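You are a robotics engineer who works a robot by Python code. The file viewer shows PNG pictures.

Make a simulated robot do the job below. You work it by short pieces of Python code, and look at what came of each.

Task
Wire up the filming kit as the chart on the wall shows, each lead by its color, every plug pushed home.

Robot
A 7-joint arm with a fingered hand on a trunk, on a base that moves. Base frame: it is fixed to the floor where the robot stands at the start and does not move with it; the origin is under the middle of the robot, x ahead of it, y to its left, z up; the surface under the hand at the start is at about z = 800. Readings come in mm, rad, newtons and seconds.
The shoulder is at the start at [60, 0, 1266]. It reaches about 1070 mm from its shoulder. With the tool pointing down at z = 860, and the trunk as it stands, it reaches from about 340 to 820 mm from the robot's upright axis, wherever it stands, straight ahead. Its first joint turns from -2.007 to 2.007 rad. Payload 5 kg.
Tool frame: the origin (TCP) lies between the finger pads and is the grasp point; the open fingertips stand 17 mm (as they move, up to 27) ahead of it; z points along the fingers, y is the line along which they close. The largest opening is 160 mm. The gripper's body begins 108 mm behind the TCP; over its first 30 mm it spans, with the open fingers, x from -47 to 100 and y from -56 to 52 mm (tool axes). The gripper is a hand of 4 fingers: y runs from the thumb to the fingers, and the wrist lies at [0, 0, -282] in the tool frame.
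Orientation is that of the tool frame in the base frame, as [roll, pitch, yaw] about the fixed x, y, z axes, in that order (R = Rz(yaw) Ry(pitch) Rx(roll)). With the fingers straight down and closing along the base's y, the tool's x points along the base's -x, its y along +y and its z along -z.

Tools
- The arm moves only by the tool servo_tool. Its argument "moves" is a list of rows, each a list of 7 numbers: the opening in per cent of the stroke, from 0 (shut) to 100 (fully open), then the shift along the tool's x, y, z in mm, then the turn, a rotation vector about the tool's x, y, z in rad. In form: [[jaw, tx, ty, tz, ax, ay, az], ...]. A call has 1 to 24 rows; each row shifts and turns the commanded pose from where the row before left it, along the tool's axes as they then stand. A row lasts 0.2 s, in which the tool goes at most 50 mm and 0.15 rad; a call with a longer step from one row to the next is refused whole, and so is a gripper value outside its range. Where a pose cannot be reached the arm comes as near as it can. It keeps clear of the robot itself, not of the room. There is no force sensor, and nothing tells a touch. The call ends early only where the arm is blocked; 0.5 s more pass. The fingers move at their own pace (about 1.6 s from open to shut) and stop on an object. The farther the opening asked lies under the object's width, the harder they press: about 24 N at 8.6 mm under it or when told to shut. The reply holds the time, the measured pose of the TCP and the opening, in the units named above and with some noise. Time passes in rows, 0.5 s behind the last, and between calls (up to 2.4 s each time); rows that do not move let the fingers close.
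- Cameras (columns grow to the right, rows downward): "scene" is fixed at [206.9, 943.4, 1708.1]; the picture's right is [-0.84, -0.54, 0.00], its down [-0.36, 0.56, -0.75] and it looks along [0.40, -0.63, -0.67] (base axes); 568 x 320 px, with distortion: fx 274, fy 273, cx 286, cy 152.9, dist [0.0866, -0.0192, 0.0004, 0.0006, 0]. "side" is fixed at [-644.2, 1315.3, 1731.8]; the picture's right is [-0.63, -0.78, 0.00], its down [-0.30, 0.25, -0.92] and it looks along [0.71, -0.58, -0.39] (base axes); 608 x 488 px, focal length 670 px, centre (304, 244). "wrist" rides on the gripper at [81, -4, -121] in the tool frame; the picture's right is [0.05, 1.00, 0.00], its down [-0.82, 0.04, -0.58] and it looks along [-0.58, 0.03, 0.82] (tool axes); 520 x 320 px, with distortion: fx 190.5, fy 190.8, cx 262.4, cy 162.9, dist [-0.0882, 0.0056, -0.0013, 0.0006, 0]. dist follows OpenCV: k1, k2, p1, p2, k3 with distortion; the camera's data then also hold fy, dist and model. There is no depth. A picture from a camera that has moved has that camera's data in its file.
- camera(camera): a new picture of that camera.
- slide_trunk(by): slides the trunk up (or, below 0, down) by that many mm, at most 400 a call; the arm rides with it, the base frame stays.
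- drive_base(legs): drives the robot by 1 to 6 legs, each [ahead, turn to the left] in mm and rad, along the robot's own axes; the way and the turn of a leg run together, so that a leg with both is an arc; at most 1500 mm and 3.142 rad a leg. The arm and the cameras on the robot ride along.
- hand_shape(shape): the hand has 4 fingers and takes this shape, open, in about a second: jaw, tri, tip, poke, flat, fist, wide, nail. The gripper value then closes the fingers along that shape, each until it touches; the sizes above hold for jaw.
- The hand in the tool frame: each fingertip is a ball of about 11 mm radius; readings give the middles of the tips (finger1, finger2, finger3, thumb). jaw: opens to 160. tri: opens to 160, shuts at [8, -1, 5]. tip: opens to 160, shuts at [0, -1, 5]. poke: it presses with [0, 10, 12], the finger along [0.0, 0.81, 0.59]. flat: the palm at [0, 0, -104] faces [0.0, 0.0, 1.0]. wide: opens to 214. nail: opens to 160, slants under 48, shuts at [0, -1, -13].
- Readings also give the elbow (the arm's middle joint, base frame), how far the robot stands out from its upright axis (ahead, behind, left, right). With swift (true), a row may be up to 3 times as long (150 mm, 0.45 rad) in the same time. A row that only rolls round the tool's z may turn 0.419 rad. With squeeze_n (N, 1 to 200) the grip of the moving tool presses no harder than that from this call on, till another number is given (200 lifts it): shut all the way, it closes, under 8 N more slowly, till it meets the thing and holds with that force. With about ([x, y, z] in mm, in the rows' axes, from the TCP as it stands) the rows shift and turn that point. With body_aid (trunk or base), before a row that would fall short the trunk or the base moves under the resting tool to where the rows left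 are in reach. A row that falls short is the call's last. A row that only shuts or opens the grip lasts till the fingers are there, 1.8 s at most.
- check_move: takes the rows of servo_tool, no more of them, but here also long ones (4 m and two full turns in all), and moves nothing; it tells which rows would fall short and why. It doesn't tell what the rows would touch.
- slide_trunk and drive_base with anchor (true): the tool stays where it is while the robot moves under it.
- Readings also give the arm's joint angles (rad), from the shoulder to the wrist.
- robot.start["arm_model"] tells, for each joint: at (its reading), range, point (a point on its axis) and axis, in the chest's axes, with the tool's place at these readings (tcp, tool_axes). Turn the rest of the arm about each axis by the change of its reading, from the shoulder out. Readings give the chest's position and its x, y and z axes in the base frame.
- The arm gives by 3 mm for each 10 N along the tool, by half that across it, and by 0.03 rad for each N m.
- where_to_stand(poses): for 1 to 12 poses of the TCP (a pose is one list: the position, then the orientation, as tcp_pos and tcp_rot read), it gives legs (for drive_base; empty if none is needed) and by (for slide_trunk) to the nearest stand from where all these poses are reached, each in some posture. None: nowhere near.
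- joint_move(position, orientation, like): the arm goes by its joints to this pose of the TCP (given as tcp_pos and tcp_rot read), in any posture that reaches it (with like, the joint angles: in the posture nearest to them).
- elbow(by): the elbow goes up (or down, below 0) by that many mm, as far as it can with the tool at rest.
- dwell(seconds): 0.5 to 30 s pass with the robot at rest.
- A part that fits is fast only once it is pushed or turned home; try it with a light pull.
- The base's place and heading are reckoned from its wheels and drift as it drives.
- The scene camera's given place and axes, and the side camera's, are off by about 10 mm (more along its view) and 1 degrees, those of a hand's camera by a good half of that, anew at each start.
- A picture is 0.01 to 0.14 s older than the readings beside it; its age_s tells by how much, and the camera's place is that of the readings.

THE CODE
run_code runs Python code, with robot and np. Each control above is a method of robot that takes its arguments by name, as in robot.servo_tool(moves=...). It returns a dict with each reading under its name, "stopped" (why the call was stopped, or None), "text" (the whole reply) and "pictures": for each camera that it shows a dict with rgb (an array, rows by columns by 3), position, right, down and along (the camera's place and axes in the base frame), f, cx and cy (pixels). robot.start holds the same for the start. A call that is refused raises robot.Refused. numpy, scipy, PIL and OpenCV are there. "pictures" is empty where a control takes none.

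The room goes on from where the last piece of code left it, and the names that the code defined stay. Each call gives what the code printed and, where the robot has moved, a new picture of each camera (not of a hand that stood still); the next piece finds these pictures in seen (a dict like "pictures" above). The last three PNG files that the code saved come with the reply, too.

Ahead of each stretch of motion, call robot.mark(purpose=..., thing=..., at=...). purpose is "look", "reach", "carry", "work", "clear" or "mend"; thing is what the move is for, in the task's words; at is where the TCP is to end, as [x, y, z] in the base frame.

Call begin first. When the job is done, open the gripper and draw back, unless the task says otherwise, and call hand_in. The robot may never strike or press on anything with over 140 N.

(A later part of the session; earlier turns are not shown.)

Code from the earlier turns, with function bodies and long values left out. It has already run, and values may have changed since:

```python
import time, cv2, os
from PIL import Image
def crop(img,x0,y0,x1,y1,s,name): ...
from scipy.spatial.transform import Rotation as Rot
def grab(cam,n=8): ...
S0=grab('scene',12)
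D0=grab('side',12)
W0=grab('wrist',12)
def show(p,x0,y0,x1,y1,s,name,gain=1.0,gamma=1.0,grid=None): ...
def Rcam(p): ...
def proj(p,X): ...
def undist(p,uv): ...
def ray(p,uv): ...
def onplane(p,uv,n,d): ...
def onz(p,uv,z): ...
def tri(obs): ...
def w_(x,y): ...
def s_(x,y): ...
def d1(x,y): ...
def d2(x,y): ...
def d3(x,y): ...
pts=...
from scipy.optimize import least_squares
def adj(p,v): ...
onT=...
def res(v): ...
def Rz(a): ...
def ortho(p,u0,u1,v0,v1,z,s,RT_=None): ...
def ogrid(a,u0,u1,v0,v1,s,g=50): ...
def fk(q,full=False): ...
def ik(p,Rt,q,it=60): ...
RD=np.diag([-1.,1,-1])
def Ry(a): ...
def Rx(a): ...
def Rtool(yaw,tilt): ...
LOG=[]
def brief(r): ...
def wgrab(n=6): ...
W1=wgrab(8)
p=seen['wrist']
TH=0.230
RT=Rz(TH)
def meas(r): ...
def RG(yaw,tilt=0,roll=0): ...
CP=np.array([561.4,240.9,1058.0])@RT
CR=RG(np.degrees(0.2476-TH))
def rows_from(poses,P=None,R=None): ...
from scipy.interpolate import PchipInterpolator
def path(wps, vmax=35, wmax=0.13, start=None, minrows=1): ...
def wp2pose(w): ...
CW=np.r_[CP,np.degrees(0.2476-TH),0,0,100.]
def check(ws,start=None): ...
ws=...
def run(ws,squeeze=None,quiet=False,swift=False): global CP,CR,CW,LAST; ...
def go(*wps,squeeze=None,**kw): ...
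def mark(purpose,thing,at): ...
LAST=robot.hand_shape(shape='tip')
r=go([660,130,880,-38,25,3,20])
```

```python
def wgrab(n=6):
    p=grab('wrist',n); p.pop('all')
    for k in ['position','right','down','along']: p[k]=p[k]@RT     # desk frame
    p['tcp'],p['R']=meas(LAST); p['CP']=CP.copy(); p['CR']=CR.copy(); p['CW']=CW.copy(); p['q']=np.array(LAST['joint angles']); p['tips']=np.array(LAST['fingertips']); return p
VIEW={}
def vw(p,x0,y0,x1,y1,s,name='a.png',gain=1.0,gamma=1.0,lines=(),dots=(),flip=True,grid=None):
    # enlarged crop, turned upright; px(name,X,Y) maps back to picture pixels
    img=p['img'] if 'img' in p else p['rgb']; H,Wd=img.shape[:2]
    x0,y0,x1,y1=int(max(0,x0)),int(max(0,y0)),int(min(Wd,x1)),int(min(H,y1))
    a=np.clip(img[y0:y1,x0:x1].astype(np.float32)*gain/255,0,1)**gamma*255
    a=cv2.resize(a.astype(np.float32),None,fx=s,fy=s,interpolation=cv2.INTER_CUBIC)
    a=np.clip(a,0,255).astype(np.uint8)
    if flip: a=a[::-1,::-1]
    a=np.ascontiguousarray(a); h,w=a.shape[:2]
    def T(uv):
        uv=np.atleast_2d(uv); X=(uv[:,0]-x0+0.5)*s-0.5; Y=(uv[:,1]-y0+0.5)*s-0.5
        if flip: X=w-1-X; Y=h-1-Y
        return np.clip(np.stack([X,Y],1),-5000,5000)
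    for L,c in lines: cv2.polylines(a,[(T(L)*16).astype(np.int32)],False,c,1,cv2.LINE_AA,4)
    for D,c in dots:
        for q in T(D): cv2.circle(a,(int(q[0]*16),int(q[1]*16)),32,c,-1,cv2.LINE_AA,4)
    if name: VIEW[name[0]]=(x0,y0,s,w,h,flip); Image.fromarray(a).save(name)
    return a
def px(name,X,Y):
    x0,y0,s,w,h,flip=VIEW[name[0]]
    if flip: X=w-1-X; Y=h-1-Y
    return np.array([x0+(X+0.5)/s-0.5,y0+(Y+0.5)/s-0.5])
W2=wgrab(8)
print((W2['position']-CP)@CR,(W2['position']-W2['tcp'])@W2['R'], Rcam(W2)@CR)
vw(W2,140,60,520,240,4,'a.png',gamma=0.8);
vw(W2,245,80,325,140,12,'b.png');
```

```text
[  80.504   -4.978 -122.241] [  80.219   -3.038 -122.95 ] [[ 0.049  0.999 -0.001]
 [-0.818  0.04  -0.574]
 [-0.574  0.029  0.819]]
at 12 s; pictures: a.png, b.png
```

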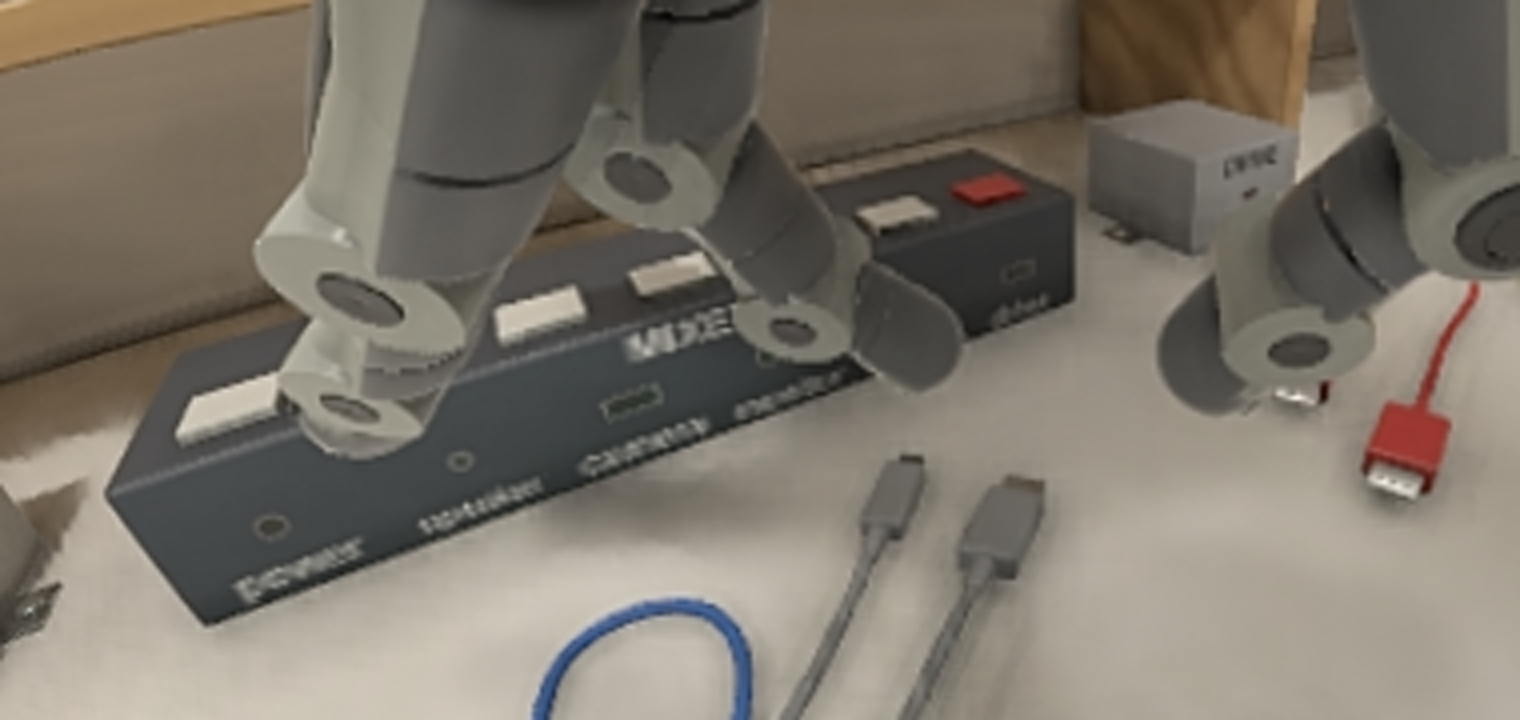

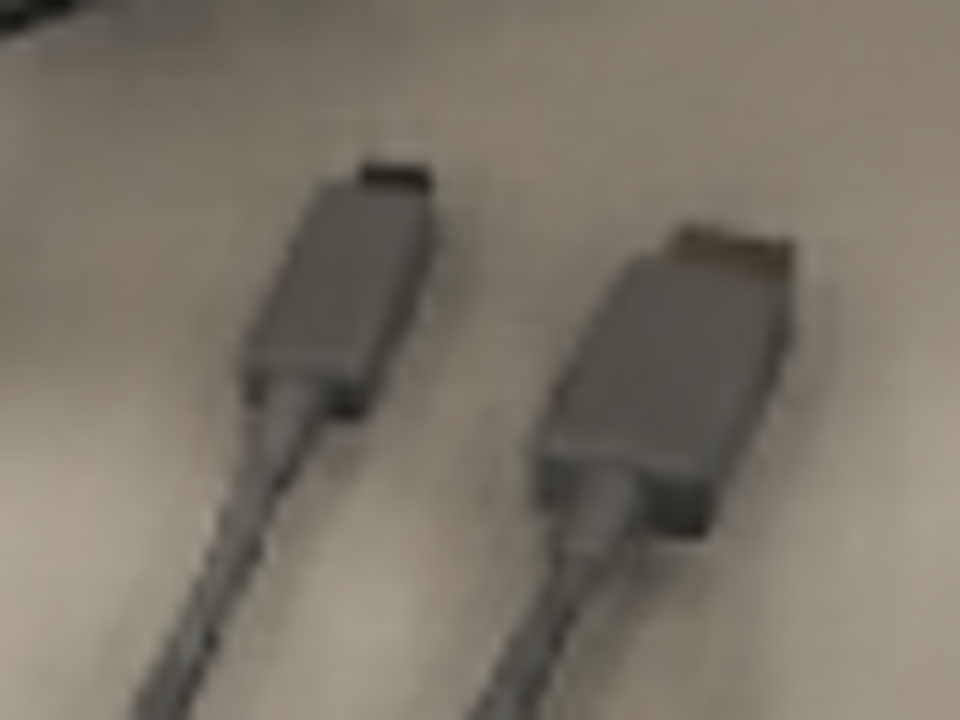

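```python
for k in ['position','right','down','along']: W1[k]=W1[k]@RT
W1['CP']=np.array([561.4,240.9,1058.0])@RT; W1['CR']=RG(np.degrees(0.2476-TH)); W1['tcp']=W1['tcp']@RT; W1['R']=RT.T@W1['R']
def c1(X,Y): return (150+X/7-0.5,140+Y/7-0.5)
def a1(X,Y): return (200+X/6-0.5,0+Y/6-0.5)
def b1(X,Y): return (60+X/7-0.5,0+Y/7-0.5)
A=lambda X,Y: px('a',X,Y); B=lambda X,Y: px('b',X,Y)
OBS={
's_pow':{1:c1(1298,194),2:A(271,527)},
's_spk':{1:c1(1163,186),2:A(460,461)},
's_cam':{1:c1(1023,178),2:A(631,402)},
's_drv':{1:c1(598,153),2:A(1017,271)},
's_DRV':{1:c1(194,121),2:A(1250,193)},
'mix_bot_fl':{1:c1(1355,161),2:A(208,627)},
'mix_bot_fr':{1:c1(521,109),2:A(1076,302)},
'mix_top_fr':{1:c1(498,200),2:A(1075,195)},
'mix_top_br':{1:c1(507,365),2:A(975,149)},
'mix_top_bl':{1:c1(1331,410),2:A(180,352)},
'red':{1:c1(585,253),2:A(988,186)},
'b6':{1:c1(709,262),2:A(897,209)},
'drv_bot_fl':{1:c1(320,93),2:A(1197,255)},
'drv_top_fl':{1:c1(279,168),2:A(1194,156)},
'drv_top_bl':{1:c1(309,349),2:A(1088,120)},
'eA':{1:a1(412,735),2:B(668,360)},
'eC':{1:a1(456,808),2:B(340,277)},
'r1':{1:b1(1060,675),2:A(1408,441)},
}
HE0=(np.array([80.3,-4.2,-121.9]),np.array([[0.0506,0.9987,0.0005],[-0.8163,0.0416,-0.5761],[-0.5754,0.029,0.8173]]))
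U,_,Vt=np.linalg.svd(HE0[1]); HE0=(HE0[0],U@Vt)
def camof(p,P,R,HE):
    q=dict(p); q['position']=P+R@HE[0]; M=HE[1]@R.T; q['right'],q['down'],q['along']=M; return q
WV={1:W1,2:W2}
cs={i:camof(w,w['CP'],w['CR'],HE0) for i,w in WV.items()}
for n,o_ in OBS.items():
    X,e=tri([(cs[i],uv) for i,uv in o_.items()]); print(n,X.round(1),e)
```

```text
s_pow [769.3 287.6 828.5] [array([0.4, 0.1]), array([-1. ,  0.1])]
s_spk [770.2 241.9 827.3] [array([0.4, 0.1]), array([-0.9,  0. ])]
s_cam [771.6 195.6 825.6] [array([0.4, 0.3]), array([-1.1, -0.2])]
s_drv [773.2  55.6 823. ] [array([0.2, 0.3]), array([-0.6, -0.2])]
s_DRV [770.9 -77.1 822.4] [array([0.4, 0.6]), array([-0.8, -0.4])]
mix_bot_fl [769.  314.3 807.1] [array([0.1, 0. ]), array([-0.2,  0.1])]
mix_bot_fr [773.7  26.4 798.9] [array([0.2, 0.3]), array([-0.5, -0.2])]
mix_top_fr [776.   26.3 846.3] [array([-0., -0.]), array([0.1, 0. ])]
mix_top_br [848.4  25.8 846.3] [array([0.3, 0.3]), array([-0.6, -0.2])]
mix_top_bl [844.3 314.1 852.6] [array([0.1, 0. ]), array([-0.2,  0. ])]
red [792.   54.7 851.8] [array([0.3, 0.4]), array([-0.6, -0.3])]
b6 [791.4  94.  853.1] [array([0.2, 0.2]), array([-0.5, -0.2])]
drv_bot_fl [770.1 -41.6 801.4] [array([0.2, 0.3]), array([-0.4, -0.2])]
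drv_top_fl [771.2 -39.7 847.6] [array([0.9, 1.4]), array([-1.9, -0.8])]
drv_top_bl [847.4 -42.  846.7] [array([0.7, 0.8]), array([-1.1, -0.5])]
eA [679.5 124.6 809.4] [array([0.5, 0.8]), array([-1.7, -0.8])]
eC [705.8 143.  809.9] [array([0.6, 0.7]), array([-1.7, -0.6])]
r1 [634.1   7.7 805.2] [array([0.2, 1. ]), array([-1.4, -0.9])]
at 12 s; pictures: none, as the robot has not moved
```

```python
def todesk(p):
    q=dict(p)
    for k in ['position','right','down','along']: q[k]=p[k]@RT
    return q
S0d,D0d=todesk(S0),todesk(D0)
W0d=todesk(W0); W0d['CP']=np.array([511.0,-107.8,1057.7])@RT; W0d['CR']=RG(np.degrees(0.001-TH))
WV[0]=W0d
# merge observations
al={'mix_red':'red'}
ALL={}
for n,(w,s,d) in pts.items():
    n2=al.get(n,n); ALL[n2]={}
    if w is not None: ALL[n2][0]=w
    ALL[n2]['S']=s; ALL[n2]['D']=d
for n,o_ in OBS.items(): ALL.setdefault(n,{}).update(o_)
for n,uv in {'pA':a1(147,113),'pC':a1(137,270),'b1':a1(913,87),'b2':a1(1043,146),'g1':a1(1287,258),'g2':a1(1266,402),'k1':a1(1082,631),'oC':b1(133,159),'oA':b1(254,115),'yC':b1(671,212),'yA':b1(810,317),'r2':b1(1034,830),'mix_b2':c1(1192,287),'mix_b3':c1(1076,280),'mon_bot_fl':c1(951,616),'mic_bot_fl':c1(280,571)}.items(): ALL[n][1]=uv
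ALL['mix_top_fl'][2]=A(106,493); ALL['drv_top_fr'][2]=A(1298,131); ALL['drv_top_br'][2]=A(1187,99)
for n in ['chg_top_fr','chg_top_br','chg_top_bl','shelf_fl']: ALL.pop(n)
ALL['mix_top_br'].pop('S'); ALL['mix_top_br'].pop('D')
nm=list(ALL)
onT.update({'mix_bot_fr':0,'drv_bot_fl':0})
lowface=['s_pow','s_spk','s_cam','s_drv','s_DRV','mix_bot_fl','mix_bot_fr','mix_top_fl','mix_top_fr','drv_bot_fl','drv_top_fl','drv_top_fr','chg_bot_fl','chg_top_fl']
upface=['lig_bot_fl','lig_top_fl','lig_top_fr','spk_bot_fl','cam_bot_fl','mon_bot_fl','mic_bot_fl']
groups=[['s_pow','s_spk','s_cam','s_drv','s_DRV'],['mix_top_fl','mix_top_fr','mix_top_bl','mix_top_br','drv_top_fl','drv_top_bl','drv_top_fr','drv_top_br','chg_top_fl'],['red','b6','mix_b1','mix_b2','mix_b3'],['lig_bot_fl','spk_bot_fl','cam_bot_fl','mon_bot_fl','mic_bot_fl']]
def heof(x): return (HE0[0]+x[:3],HE0[1]@Rot.from_rotvec(x[3:6]).as_matrix().T)
def bacams(x):
    HE=heof(x); cs={}
    for k,i in enumerate([0,1,2]):
        d=x[18+6*k:24+6*k]; w=WV[i]; cs[i]=camof(w,w['CP']+d[:3],Rot.from_rotvec(d[3:]).as_matrix()@w['CR'],HE)
    cs['S']=adj(S0d,x[6:12]); cs['D']=adj(D0d,x[12:18]); return cs
SIG=np.r_[[4]*3,[.008]*3,[10]*3,[.015]*3,[10]*3,[.015]*3,[8,8,.8,.002,.002,.015],[.8]*3,[.002]*3,[.8]*3,[.003]*3]
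byc={c:([j for j,n in enumerate(nm) if c in ALL[n]],np.array([ALL[n][c] for n in nm if c in ALL[n]])) for c in [0,1,2,'S','D']}
def res2(x):
    cs=bacams(x); zt,dth=x[36:38]; X=x[38:].reshape(-1,3); r=[x[:36]/SIG]; Xn=dict(zip(nm,X))
    for c,(jj,uv) in byc.items(): r.append(((proj(cs[c],X[jj])-uv)/0.4).ravel())
    r.append([(Xn[n][2]-zt-h)/(1 if h else .4) for n,h in onT.items()])
    for g in [lowface,upface]:
        u=np.array([Xn[n][0]+dth*Xn[n][1] for n in g]); r.append((u-u.mean())/0.5)
    for g in groups:
        z=np.array([Xn[n][2] for n in g]); r.append((z-z.mean())/0.5)
    return np.concatenate(r)
cs=bacams(np.zeros(38)); X0=np.array([tri([(cs[c],uv) for c,uv in ALL[n].items()])[0] for n in nm])
o=least_squares(res2,np.r_[np.zeros(36),797,0,X0.ravel()],loss='soft_l1',x_scale='jac',max_nfev=60); x=o.x
cov=np.linalg.inv(o.jac.T@o.jac); sd=np.sqrt(np.diag(cov))
print(x[:36].reshape(-1,6),x[36:38],o.cost); print(sd[:6],sd[36:38])
MAP=dict(zip(nm,x[38:].reshape(-1,3))); cs=bacams(x)
for n in nm: print(n,MAP[n].round(1),{c:float(np.linalg.norm(proj(cs[c],MAP[n])-uv).round(1)) for c,uv in ALL[n].items()})
```

```text
[[  1.936   0.435  -1.841   0.007  -0.009  -0.002]
 [-13.098   2.73   -5.602   0.002   0.     -0.011]
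 [ 11.796  -5.406  -5.161   0.003   0.016   0.003]
 [  0.992   9.527   0.483  -0.      0.      0.003]
 [  0.045   0.304   0.31   -0.     -0.001   0.   ]
 [ -0.053  -0.364  -1.077   0.001   0.001  -0.001]] [800.241  -0.004] 80.38829189710941
[2.277 2.755 3.667 0.002 0.003 0.005] [4.618 0.005]
oC [ 507.2 -234.1  804.1] {0: 0.2, 'S': 0.1, 'D': 0.3, 1: 0.0}
oA [ 499.7 -193.9  805.2] {0: 0.3, 'S': 0.3, 'D': 0.2, 1: 0.1}
yC [524.2 -86.  804.9] {0: 0.1, 'S': 0.2, 'D': 0.3, 1: 0.1}
yA [547.  -53.3 805.2] {0: 0.2, 'S': 0.1, 'D': 0.0, 1: 0.1}
pA [504.3  34.6 805.3] {0: 0.2, 'S': 0.0, 'D': 0.3, 1: 0.3}
pC [543.7  30.2 804. ] {0: 0.1, 'S': 0.1, 'D': 0.2, 1: 0.1}
b1 [480.5 241.6 806.5] {0: 0.2, 'S': 0.3, 'D': 0.3, 1: 0.3}
b2 [489.  282.5 806.4] {0: 0.3, 'S': 0.3, 'D': 0.1, 1: 0.2}
k1 [623.4 346.3 806. ] {0: 0.1, 'S': 0.4, 'D': 0.4, 1: 0.7}
k2 [646.8 339.4 805.1] {0: 0.0, 'S': 0.1, 'D': 0.1}
g1 [505.4 369.8 804.8] {'S': 0.3, 'D': 0.2, 1: 0.1}
g2 [545.4 381.2 804.8] {'S': 0.2, 'D': 0.1, 1: 0.1}
r1 [635.1   5.  805.7] {'S': 0.2, 'D': 0.3, 1: 0.1, 2: 0.2}
r2 [682.3  -6.4 806.4] {'S': 0.1, 'D': 0.1, 1: 0.0}
eA [683.6 122.6 805.5] {'S': 0.4, 'D': 0.2, 1: 0.4, 2: 0.4}
eC [712.3 141.3 804.4] {'S': 0.2, 'D': 0.5, 1: 0.7, 2: 0.3}
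n1 [726.  529.4 805.3] {'S': 0.2, 'D': 0.1}
n2 [717.2 567.8 805.3] {'S': 0.6, 'D': 0.4}
chg_top_fl [778.5 581.7 847.6] {'S': 0.6, 'D': 0.4}
chg_bot_fl [779.  581.2 800.4] {'S': 0.7, 'D': 0.3}
mix_bot_fl [777.4 318.9 800.2] {0: 1.0, 'S': 0.2, 'D': 0.3, 1: 0.2, 2: 0.4}
mix_top_fl [777.4 319.2 847.2] {0: 2.0, 'S': 0.8, 'D': 1.2, 2: 0.1}
mix_top_bl [853.7 318.7 847.7] {0: 0.6, 'S': 0.7, 'D': 0.4, 1: 0.0, 2: 0.4}
mix_top_fr [776.6  24.4 847.6] {'S': 0.4, 'D': 0.4, 1: 1.5, 2: 0.3}
mix_top_br [853.   23.1 847.4] {1: 0.2, 2: 0.3}
red [795.7  52.5 852.1] {'S': 0.3, 'D': 0.2, 1: 0.3, 2: 0.1}
mix_b1 [796.  292.3 852. ] {0: 0.1, 'S': 0.2, 'D': 0.1}
mix_b2 [795.2 252.  852.2] {0: 0.5, 'S': 0.1, 'D': 0.2, 1: 0.6}
mix_b3 [794.8 213.  852.2] {0: 0.4, 'S': 0.2, 'D': 0.1, 1: 0.6}
drv_top_fr [ 776.  -118.2  847.2] {0: 3.4, 'S': 0.3, 'D': 0.4, 2: 0.6}
drv_top_br [ 853.3 -118.4  847.5] {'S': 1.4, 'D': 0.6, 2: 0.1}
drv_top_fl [776.4 -43.7 847.6] {'S': 0.5, 'D': 0.5, 1: 1.2, 2: 0.9}
lig_bot_fl [827.8 592.8 960.9] {'S': 0.0, 'D': 0.4}
lig_top_fl [ 827.9  590.2 1006.1] {'S': 0.2, 'D': 0.2}
lig_top_fr [ 827.6  515.3 1005.3] {'S': 0.1, 'D': 0.1}
spk_bot_fl [827.6 468.7 961.2] {'S': 0.5, 'D': 0.1}
cam_bot_fl [826.9 335.  961.3] {0: 0.3, 'S': 0.3, 'D': 0.1}
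mon_bot_fl [826.4 165.1 961.1] {0: 0.4, 'S': 0.3, 'D': 0.2, 1: 0.3}
mic_bot_fl [825.5 -17.7 961.1] {'S': 0.6, 'D': 0.4, 1: 0.5}
s_pow [777.4 291.8 822.5] {1: 0.6, 2: 0.1}
s_spk [777.3 243.9 822.5] {1: 0.3, 2: 0.1}
s_cam [777.2 196.1 822.5] {1: 0.4, 2: 0.1}
s_drv [776.7  53.  822.6] {1: 0.5, 2: 0.1}
s_DRV [775.8 -82.8 822.5] {1: 0.4, 2: 0.5}
mix_bot_fr [776.4  23.8 800.1] {1: 0.4, 2: 0.7}
b6 [796.5  91.9 852.2] {1: 0.3, 2: 0.2}
drv_bot_fl [776.  -47.2 800.2] {1: 0.5, 2: 1.0}
drv_top_bl [853.3 -46.3 847.6] {1: 0.4, 2: 0.4}
at 12 s; pictures: none, as the robot has not moved
```

```python
HE=heof(x); print(HE)
Sd,Dd=cs['S'],cs['D']
def toolcam(p,HE_=None): return camof(p,np.zeros(3),np.eye(3),HE if HE_ is None else HE_)
def ball(c,X,r):
    d=np.array(X,float)-c['position']; L=np.linalg.norm(d); d/=L; a=np.cross(d,[0.3,0.5,0.8]); a/=np.linalg.norm(a); b=np.cross(d,a)
    t=np.linspace(0,2*np.pi,40); s=r/L
    return proj(c,c['position']+100*(np.sqrt(1-s*s)*d+s*(np.outer(np.cos(t),a)+np.outer(np.sin(t),b))))
tc=toolcam(W1)
L=[(ball(tc,t,11),(255,0,0)) for t in [[30,90.2,6],[0,90.2,6],[-30,90.2,6],[0,-92.5,4]]]
a=vw(W1,330,100,420,200,7,None,lines=L,gamma=0.7); b=vw(W1,105,100,185,200,7,None,lines=L,gamma=0.7)
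Image.fromarray(np.hstack([a,b])).save('a.png')
L=[(ball(tc,t,11),(255,0,0)) for t in [[0,26,6],[0,-28,4],[30,123,-13],[-30,123,-13]]]
vw(W2,170,100,350,200,8,'b.png',lines=L,gamma=0.7);
```

```text
(array([  82.236,   -3.765, -123.741]), array([[ 0.053,  0.999,  0.008],
       [-0.811,  0.048, -0.583],
       [-0.583,  0.024,  0.812]]))
at 12 s; pictures: a.png, b.png
```

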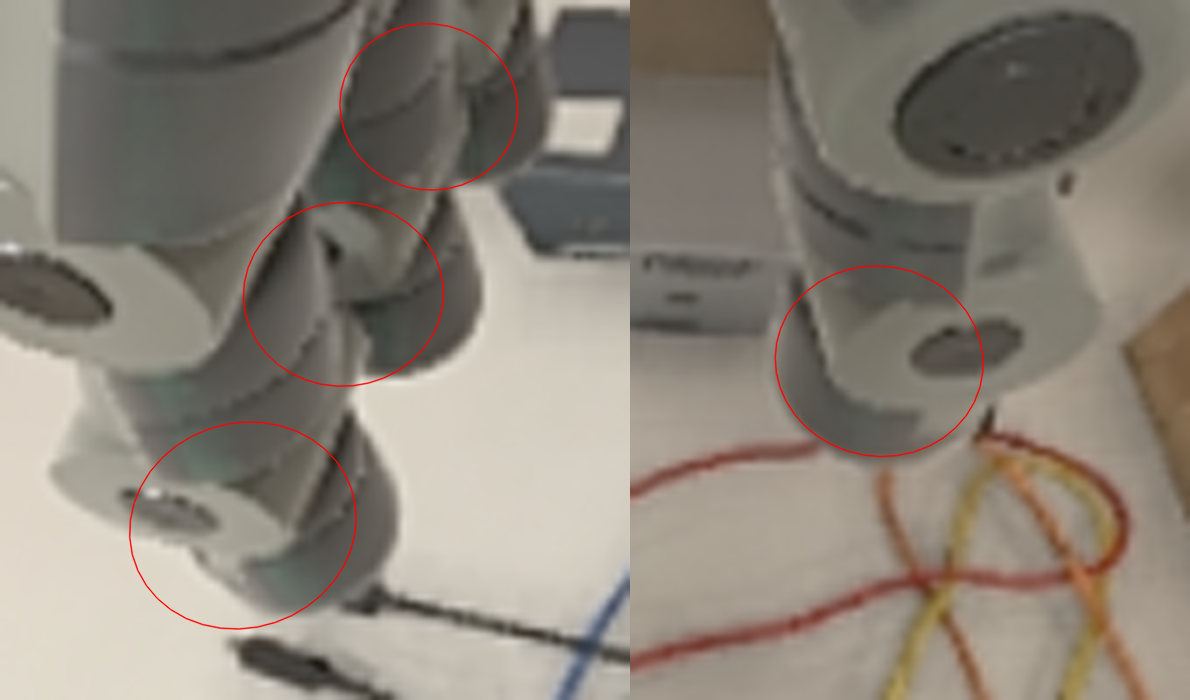

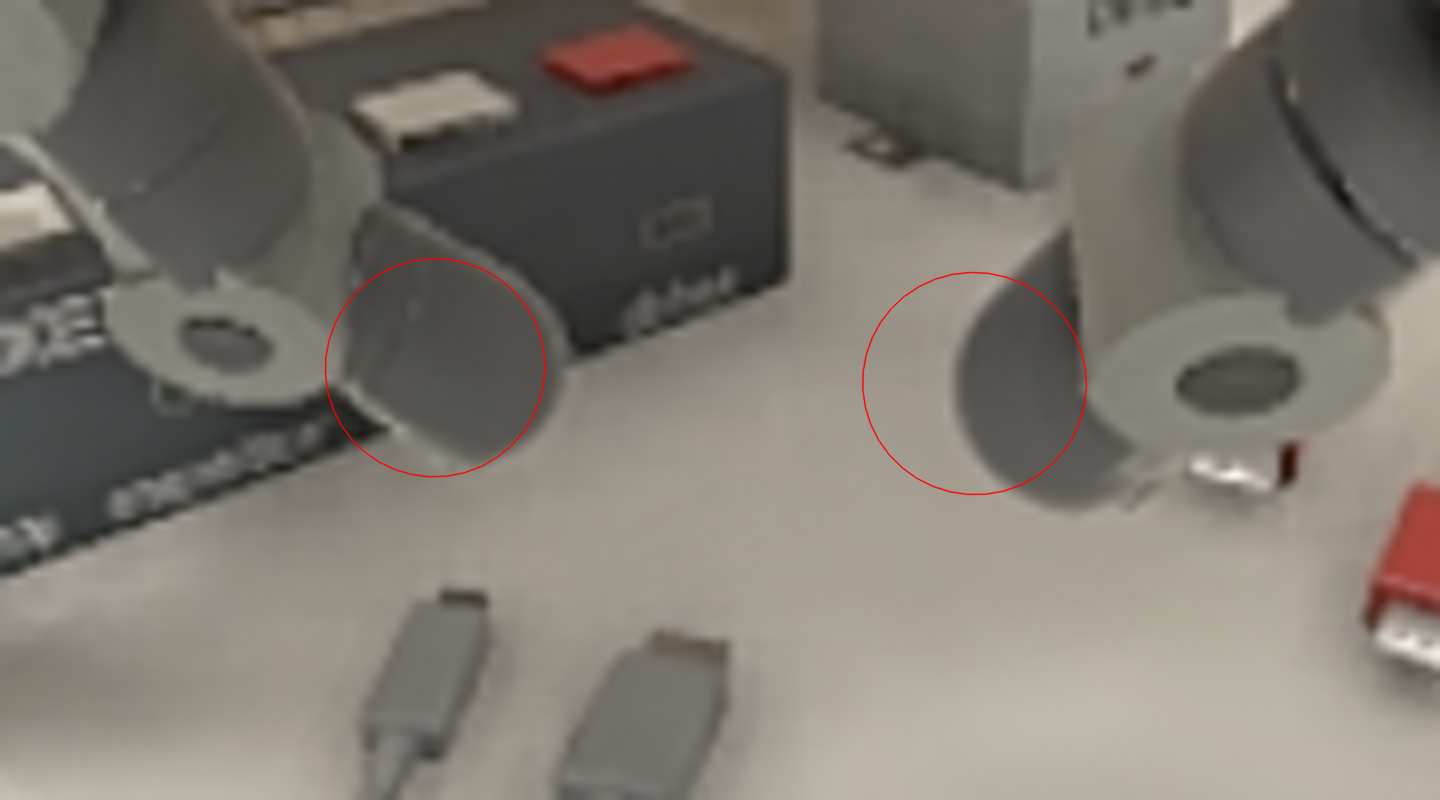

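```python
VIEW['z']=(245,80,12,960,720,True)
def Rp(yaw,pitch=0,roll=0): return Rz(np.radians(yaw))@Ry(-np.radians(pitch))@Rx(np.radians(roll))   # pitch>0: nose up
# plug frame: origin at the middle of the body's front face (shoulder), x toward the tip
def kp(name,d):
    L,Wd,H,l,w,h=d
    x={'r':-L,'f':0,'t':l}[name[0]]; W_,H_=(w,h) if name[0]=='t' else (Wd,H)
    return np.array([x,{'l':W_/2,'r':-W_/2,'c':0}[name[1]],{'t':H_/2,'b':-H_/2,'c':0}[name[2]]])
def wire(P,R,d):
    K=lambda *n: np.array([P+R@kp(k,d) for k in n]); L,Wd,H,l,w,h=d
    T=lambda *a: np.array([P+R@np.array(k) for k in a])
    return [K('rlt','rrt','frt','flt','rlt','rlb','rrb','rrt'),K('rlb','flb','flt'),K('rrb','frb','frt'),T((0,w/2,h/2),(l,w/2,h/2),(l,-w/2,h/2),(0,-w/2,h/2)),K('tlt','tlb','trb','trt')]
def fit_table(c,picks,d0,zt,g,sd=3):
    def f(y):
        P=np.array([y[0],y[1],zt+y[5]/2]); R=Rp(y[2]); d=y[3:9]
        return np.r_[np.concatenate([(proj(c,P+R@kp(k,d))-uv)/0.3 for k,uv in picks.items()]),(d-d0)/sd]
    o=least_squares(f,np.r_[g,d0]); return o.x,o.cost
Z=lambda X,Y: px('z',X,Y)
pA_={'rlt':Z(535,452),'rrt':Z(715,480),'flt':Z(640,256),'frt':Z(790,276),'rlb':Z(537,502),'rrb':Z(706,538),'tlt':Z(682,228),'trt':Z(795,240)}
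pC_={'rlt':Z(245,365),'rrt':Z(370,385),'flt':Z(322,183),'frt':Z(436,198),'rrb':Z(363,420),'tlt':Z(362,162),'trt':Z(432,168)}
c2=cs[2]
for pk,d0,g in [(pA_,[27,17,9,12,12,4.5],[690,110,-52]),(pC_,[23,12,7,7,8.3,2.5],[720,135,-52])]:
    y,c_=fit_table(c2,pk,np.array(d0,float),800.2,g,sd=np.array([5,5,5,3,3,.3])); print(y.round(1),c_)
```

```text
[690.4 113.  -52.8  25.6  15.4   6.7   6.3  11.3   4.4] 15.052438377107318
[720.8 132.5 -43.9  25.2  11.5   4.9   5.5   7.4   2.5] 5.859650388131166
at 12 s; pictures: none, as the robot has not moved
```

```python
PIN=np.array([0,-1,5.0])
def wp(pin,yaw,tilt,roll,jaw_mm):
    R=RG(yaw,tilt,roll); return np.r_[np.array(pin,float)-R@PIN,yaw,tilt,roll,jaw_mm/1.6]
def handpts(w):
    P,R,j=wp2pose(w); g=w[6]*1.6/2+11
    return {k:(P+R@np.array(v_)).round(1) for k,v_ in {'fing':[0,g-1,6],'thumb':[0,-g-1,4],'sp_front':[-30.5,122.5,-13],'sp_rear':[30.5,122.5,-13],'cam':[100,0,-108]}.items()}
w=wp([679,128,811],-36,28,4,27); print(handpts(w))
r=go(wp([677,130,828],-36,28,4,27)); print(r['fingertips'])
```

```text
{'fing': array([693.8, 147.5, 811.8]), 'thumb': array([664.2, 108.5, 810.2]), 'sp_front': array([765.1, 215.1, 849.8]), 'sp_rear': array([722.7, 248.4, 821.2]), 'cam': array([563.1, 208.9, 863.8])}
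t 13.0 cmd [675.5 131.9 832.5 -36.   28.    4.   16.9] err [-2.9 -0.4 -0.2] [ 0.06  0.27 -0.36] w 22.5 q [ 0.    0.92 -0.04  2.12  0.65 -0.45 -1.36] tips [-0.1, 13.6, 4.4] [-0.7, -23.3, 3.1]
[[30.2, 121.4, -11.9], [-0.1, 13.6, 4.4], [-30.4, 121.5, -11.9], [-0.7, -23.3, 3.1]]
at 13 s; pictures: scene, wrist, side
```

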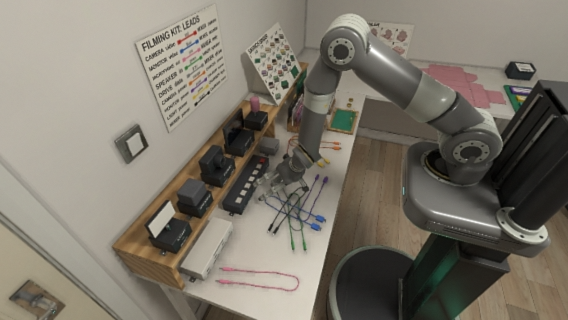

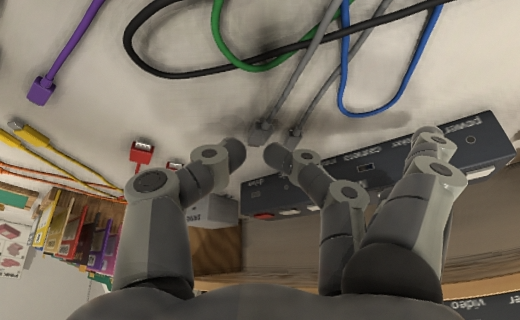

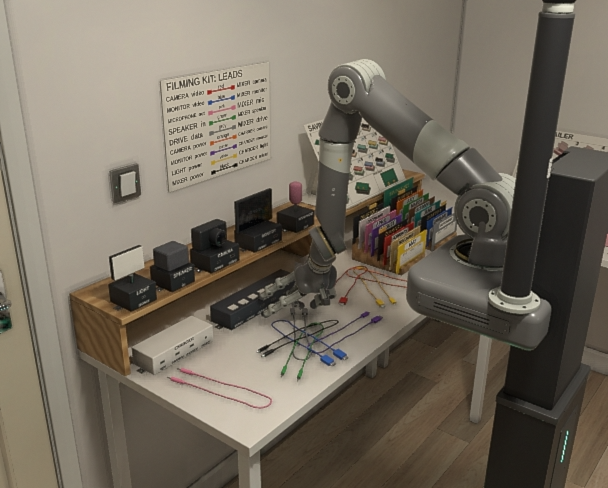

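```python
W3=wgrab(6); c3=camof(W3,CP,CR,HE); tc=toolcam(W3)
L=[(ball(tc,t,11),(255,0,0)) for t in [LAST['fingertips'][1],LAST['fingertips'][3]]]
dA=[25.6,15.4,8,7.5,11.5,4.4]
L+=[(proj(c3,l),(0,255,0)) for l in wire(np.array([690.4,113,804]),Rp(-52.8),dA)]
vw(W3,200,90,330,190,10,'a.png',lines=L,gamma=0.7);
vw(W3,200,90,330,190,10,'b.png',gamma=0.7);
vw(W3,230,90,520,230,5,'c.png',gamma=0.7,dots=[(proj(c3,[MAP[n] for n in ['s_pow','s_spk','s_cam','s_drv','mix_bot_fl','mix_top_fl','mix_top_fr','mix_bot_fr']]),(255,0,0))]);
```

```text
at 13 s; pictures: a.png, b.png, c.png
```

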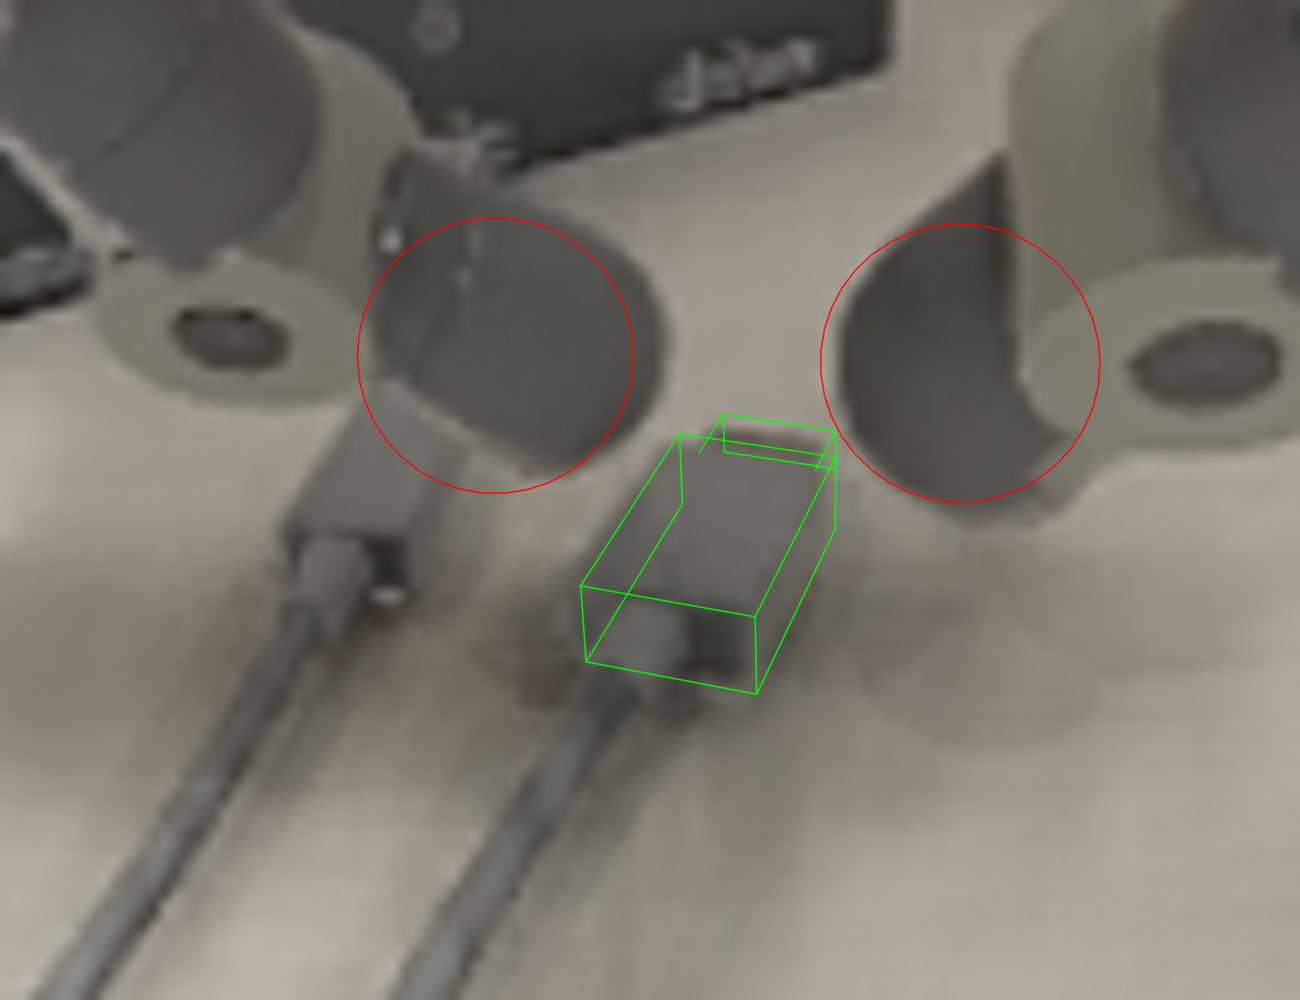

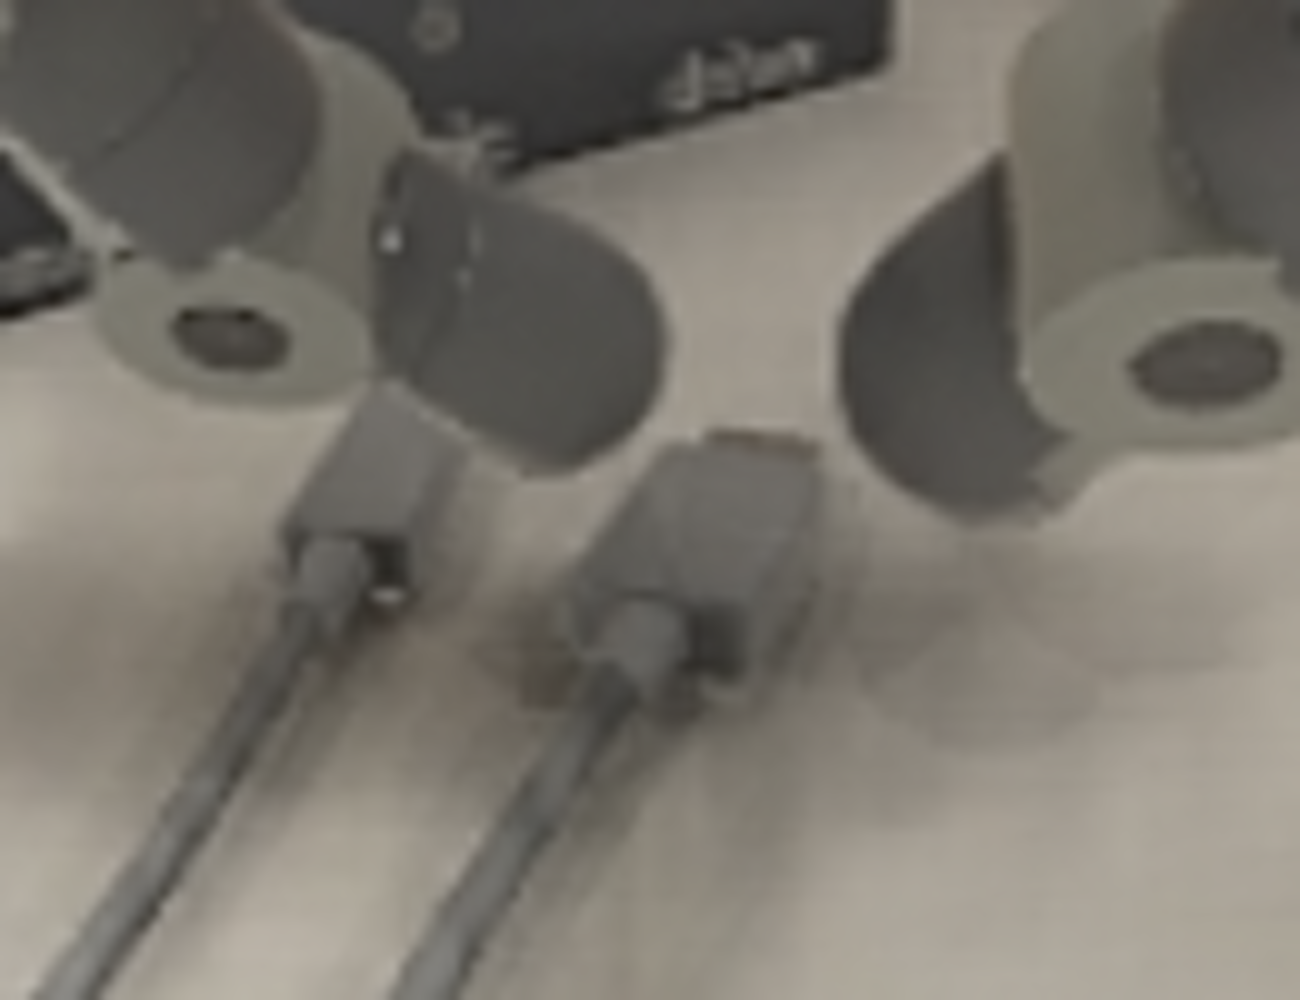

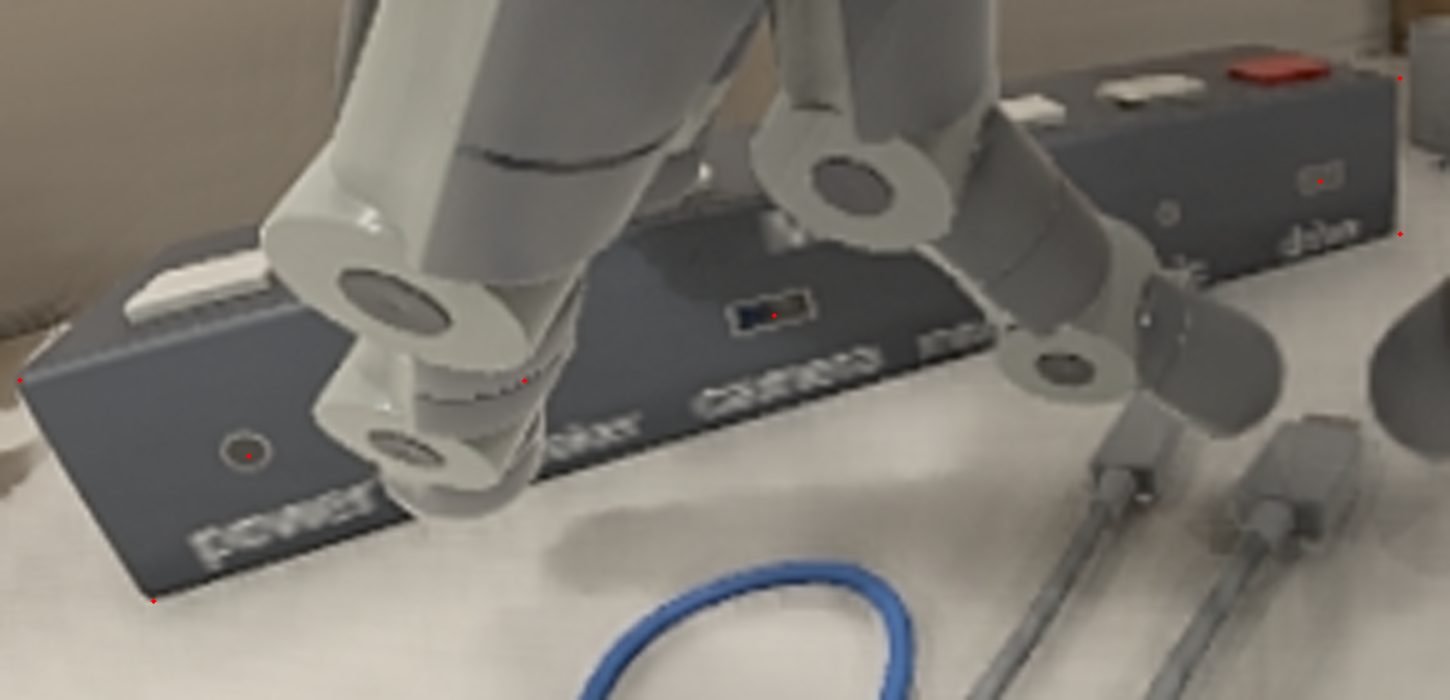

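```python
OBS3={'s_pow':px('c',246,451),'s_cam':px('c',772,311),'s_drv':px('c',1321,177),'mix_bot_fl':px('c',150,599),'mix_top_fl':px('c',17,381),'mix_bot_fr':px('c',1398,232),'mix_top_fr':px('c',1398,78)}
PIN=np.array([0,-6.5,4.0])
w=wp([678,129,824],-36,28,4,38)
r=run([w,w]); print(r['fingertips'])
W4=wgrab(4); c4=camof(W4,CP,CR,HE); tc=toolcam(W4)
L=[(ball(tc,t,11),(255,0,0)) for t in [LAST['fingertips'][1],LAST['fingertips'][3]]]
L+=[(proj(c4,l),(0,255,0)) for l in wire(np.array([690.4,113,804]),Rp(-52.8),dA)]
vw(W4,200,100,330,180,8,'a.png',lines=L,gamma=0.7);
```

```text
t 13.8 cmd [680.1 135.2 828.  -36.   28.    4.   23.8] err [-2.  -0.9 -0.7] [ 0.11  0.01 -0.2 ] w 36.5 q [-0.    0.94 -0.04  2.1   0.66 -0.45 -1.36] tips [0.2, 29.6, 6.7] [-0.2, -32.1, 4.9]
[[29.3, 124.4, -15.5], [0.2, 29.6, 6.7], [-30.0, 124.2, -15.4], [-0.2, -32.1, 4.9]]
at 14 s; pictures: scene, wrist, side, a.png
```

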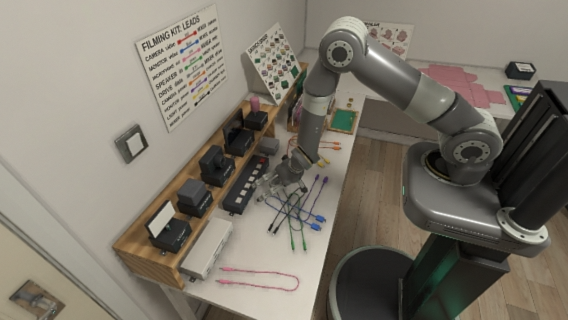

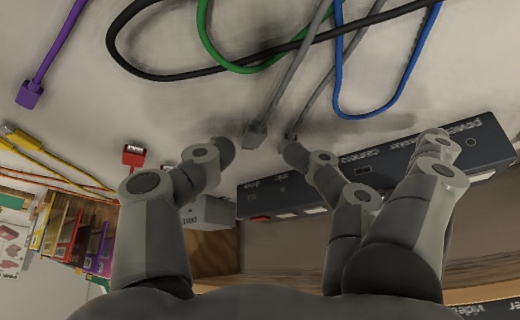

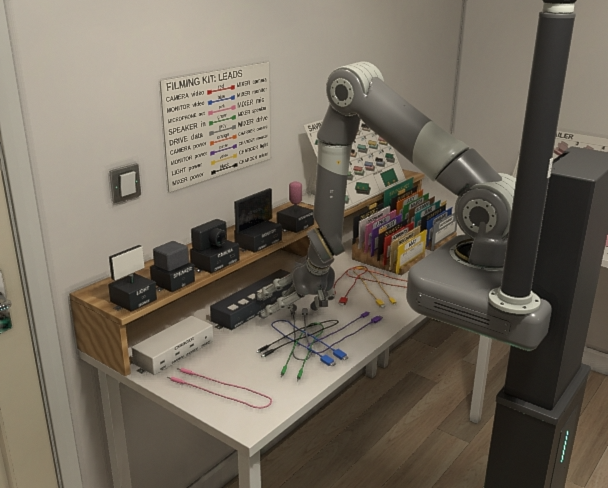

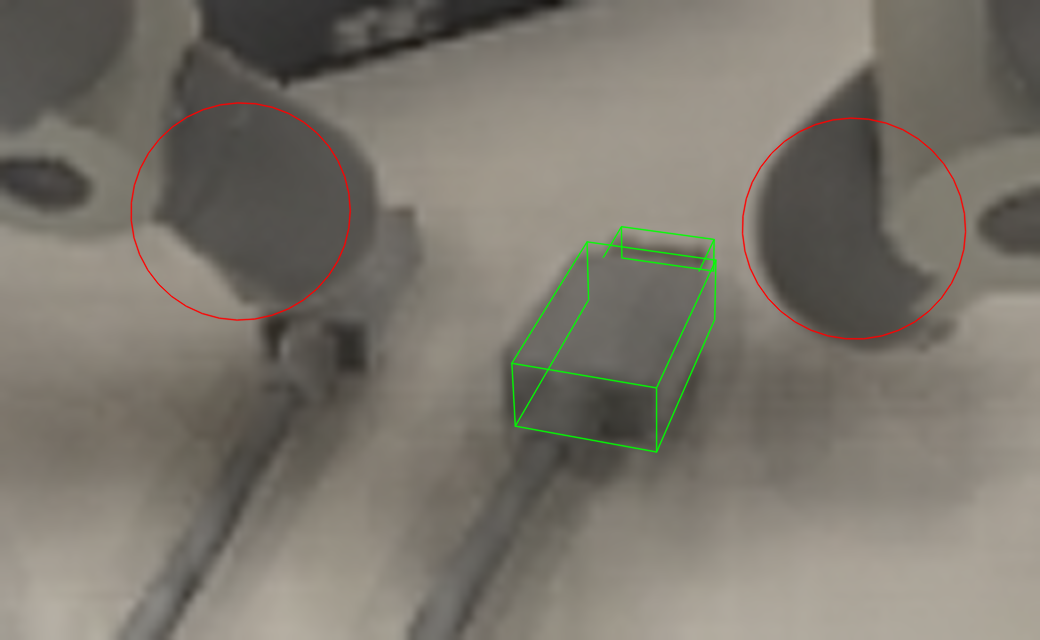

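```python
PIN=np.array([0,-5,5.0])
w=wp([677.5,128.5,819],-36,28,4,33)
r=run([w,w]); print(r['fingertips'])
W5=wgrab(4); c5=camof(W5,CP,CR,HE); tc=toolcam(W5)
L=[(ball(tc,t,11),(255,0,0)) for t in [LAST['fingertips'][1],LAST['fingertips'][3]]]
L+=[(proj(c5,l),(0,255,0)) for l in wire(np.array([690.4,113,804]),Rp(-52.8),dA)]
vw(W5,200,100,330,180,8,'a.png',lines=L,gamma=0.7);
```

```text
t 14.7 cmd [678.4 133.7 823.8 -36.   28.    4.   20.6] err [-0.7 -0.   0.4] [ 0.14  0.14 -0.4 ] w 32.6 q [ 0.    0.95 -0.04  2.1   0.65 -0.46 -1.35] tips [0.1, 25.8, 5.4] [-0.5, -30.5, 4.1]
[[29.8, 125.2, -14.1], [0.1, 25.8, 5.4], [-30.8, 124.3, -13.9], [-0.5, -30.5, 4.1]]
at 15 s; pictures: scene, wrist, side, a.png
```

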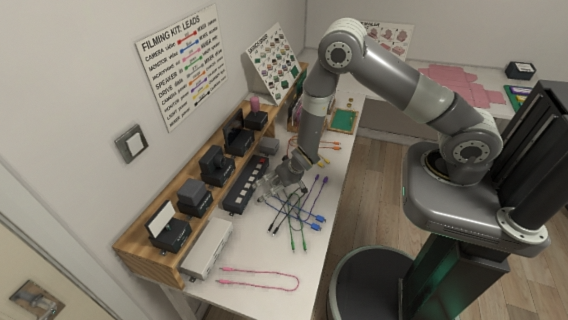

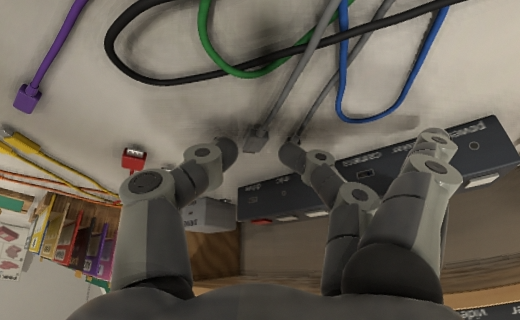

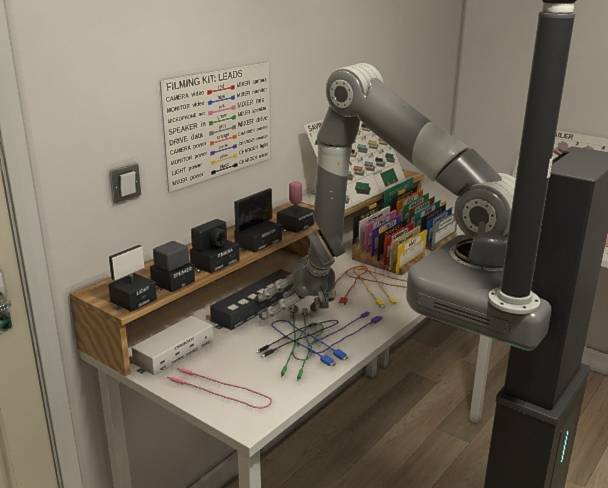

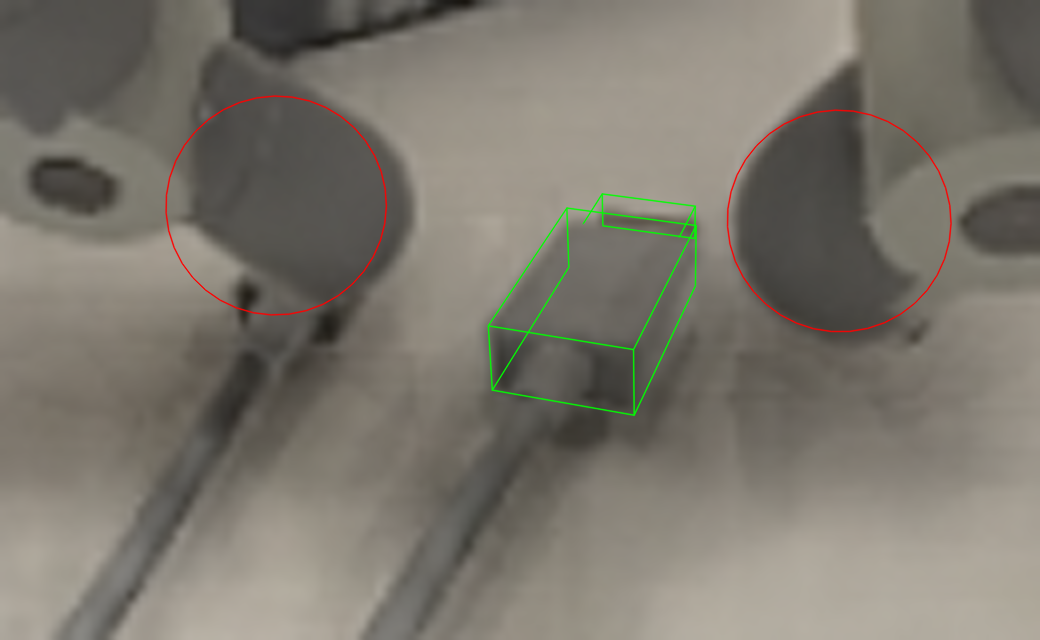

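```python
UF,ZT=777.0,800.2
def handmask():
    m=np.full((320,520),255,np.uint8)
    for poly in [[(95,320),(105,200),(125,165),(175,155),(182,138),(228,128),(262,128),(300,133),(340,146),(352,175),(385,185),(408,150),(415,122),(458,124),(472,175),(458,320)],[(0,320),(60,300),(150,275),(400,275),(520,310),(520,320)]]:
        cv2.fillPoly(m,[np.array(poly,np.int32)],0)
    return m
HM=handmask()
def scene_pt(c,uv):
    X=np.atleast_2d(onz(c,uv,ZT+2)); F=np.atleast_2d(onplane(c,uv,[1,0,0],UF)); d=np.atleast_2d(ray(c,uv))
    okT=(d[:,2]<-0.1)&(X[:,0]<UF-3)&(X[:,0]>435)&(X[:,1]>-255)&(X[:,1]<620)
    okF=(d[:,0]>0.1)&(F[:,2]>ZT)&(F[:,2]<ZT+47)&(((F[:,1]>24)&(F[:,1]<319))|((F[:,1]>383)&(F[:,1]<580))|((F[:,1]>-118)&(F[:,1]<-47)))
    X[okF]=F[okF]; return X,okT|okF
def gray(p): return np.clip(p['img'].mean(2)*1.3,0,255).astype(np.uint8)
def relmove(pa,pb,mask=None):
    # true pose of picture b minus its commanded pose, taking picture a as exact
    ca=camof(pa,pa['CP'],pa['CR'],HE); cb=camof(pb,pb['CP'],pb['CR'],HE); m=HM if mask is None else mask
    f=cv2.goodFeaturesToTrack(gray(pa),300,0.01,6,mask=cv2.erode(m,np.ones((11,11))))[:,0]
    X,ok=scene_pt(ca,f); f,X=f[ok],X[ok]; g0=proj(cb,X).astype(np.float32)
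    g,st,_=cv2.calcOpticalFlowPyrLK(gray(pa),gray(pb),f.astype(np.float32),g0.copy(),winSize=(13,13),maxLevel=1,flags=cv2.OPTFLOW_USE_INITIAL_FLOW)
    ok=st[:,0]>0; X,g=X[ok],g[ok]
    def fr(y): return np.r_[((proj(camof(pb,pb['CP']+y[:3],Rot.from_rotvec(y[3:]).as_matrix()@pb['CR'],HE),X)-g)/0.15).ravel(),y[3:]/0.01]
    o=least_squares(fr,np.zeros(6),loss='cauchy',x_scale='jac'); return o.x[:3].round(2),np.degrees(o.x[3:]).round(2),len(X),round(float(np.median(np.abs(o.fun))*0.15),2)
print(relmove(W3,W4),relmove(W4,W5))
PIN=np.array([0,20,5.2])   # finger ball
w1=wp([689.5,142.5,818],-36,28,4,26); w2=wp([690.8,142,812],-36,28,4,26)
r=run([w1,w1,w2]); print(r['fingertips'])
W6=wgrab(4); c6=camof(W6,CP,CR,HE); tc=toolcam(W6); print(relmove(W5,W6))
L=[(ball(tc,t,11),(255,0,0)) for t in [LAST['fingertips'][1],LAST['fingertips'][3]]]
L+=[(proj(c6,l),(0,255,0)) for l in wire(np.array([690.4,113,804]),Rp(-52.8),dA)]
vw(W6,200,100,330,180,8,'a.png',lines=L,gamma=0.7);
```

```text
(array([ 0.56, -0.09, -0.06]), array([ 0.07, -0.16, -0.  ]), 190, 0.57) (array([1.26, 0.45, 0.12]), array([ 0.02, -0.05,  0.04]), 195, 0.45)
t 15.8 cmd [676.9 127.  815.2 -36.   28.    4.   16.2] err [-0.7  1.3  5.1] [-0.05  0.14 -0.25] w 26.7 q [ 0.02  0.96 -0.04  2.1   0.64 -0.47 -1.34] tips [0.0, 26.2, 7.4] [-0.2, -23.0, 2.9]
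[[29.9, 123.4, -15.4], [0.0, 26.2, 7.4], [-30.3, 124.9, -15.1], [-0.2, -23.0, 2.9]]
(array([-0.32,  1.97,  5.55]), array([-0.3 , -0.08,  0.07]), 205, 0.71)
at 16 s; pictures: scene, wrist, side, a.png
```

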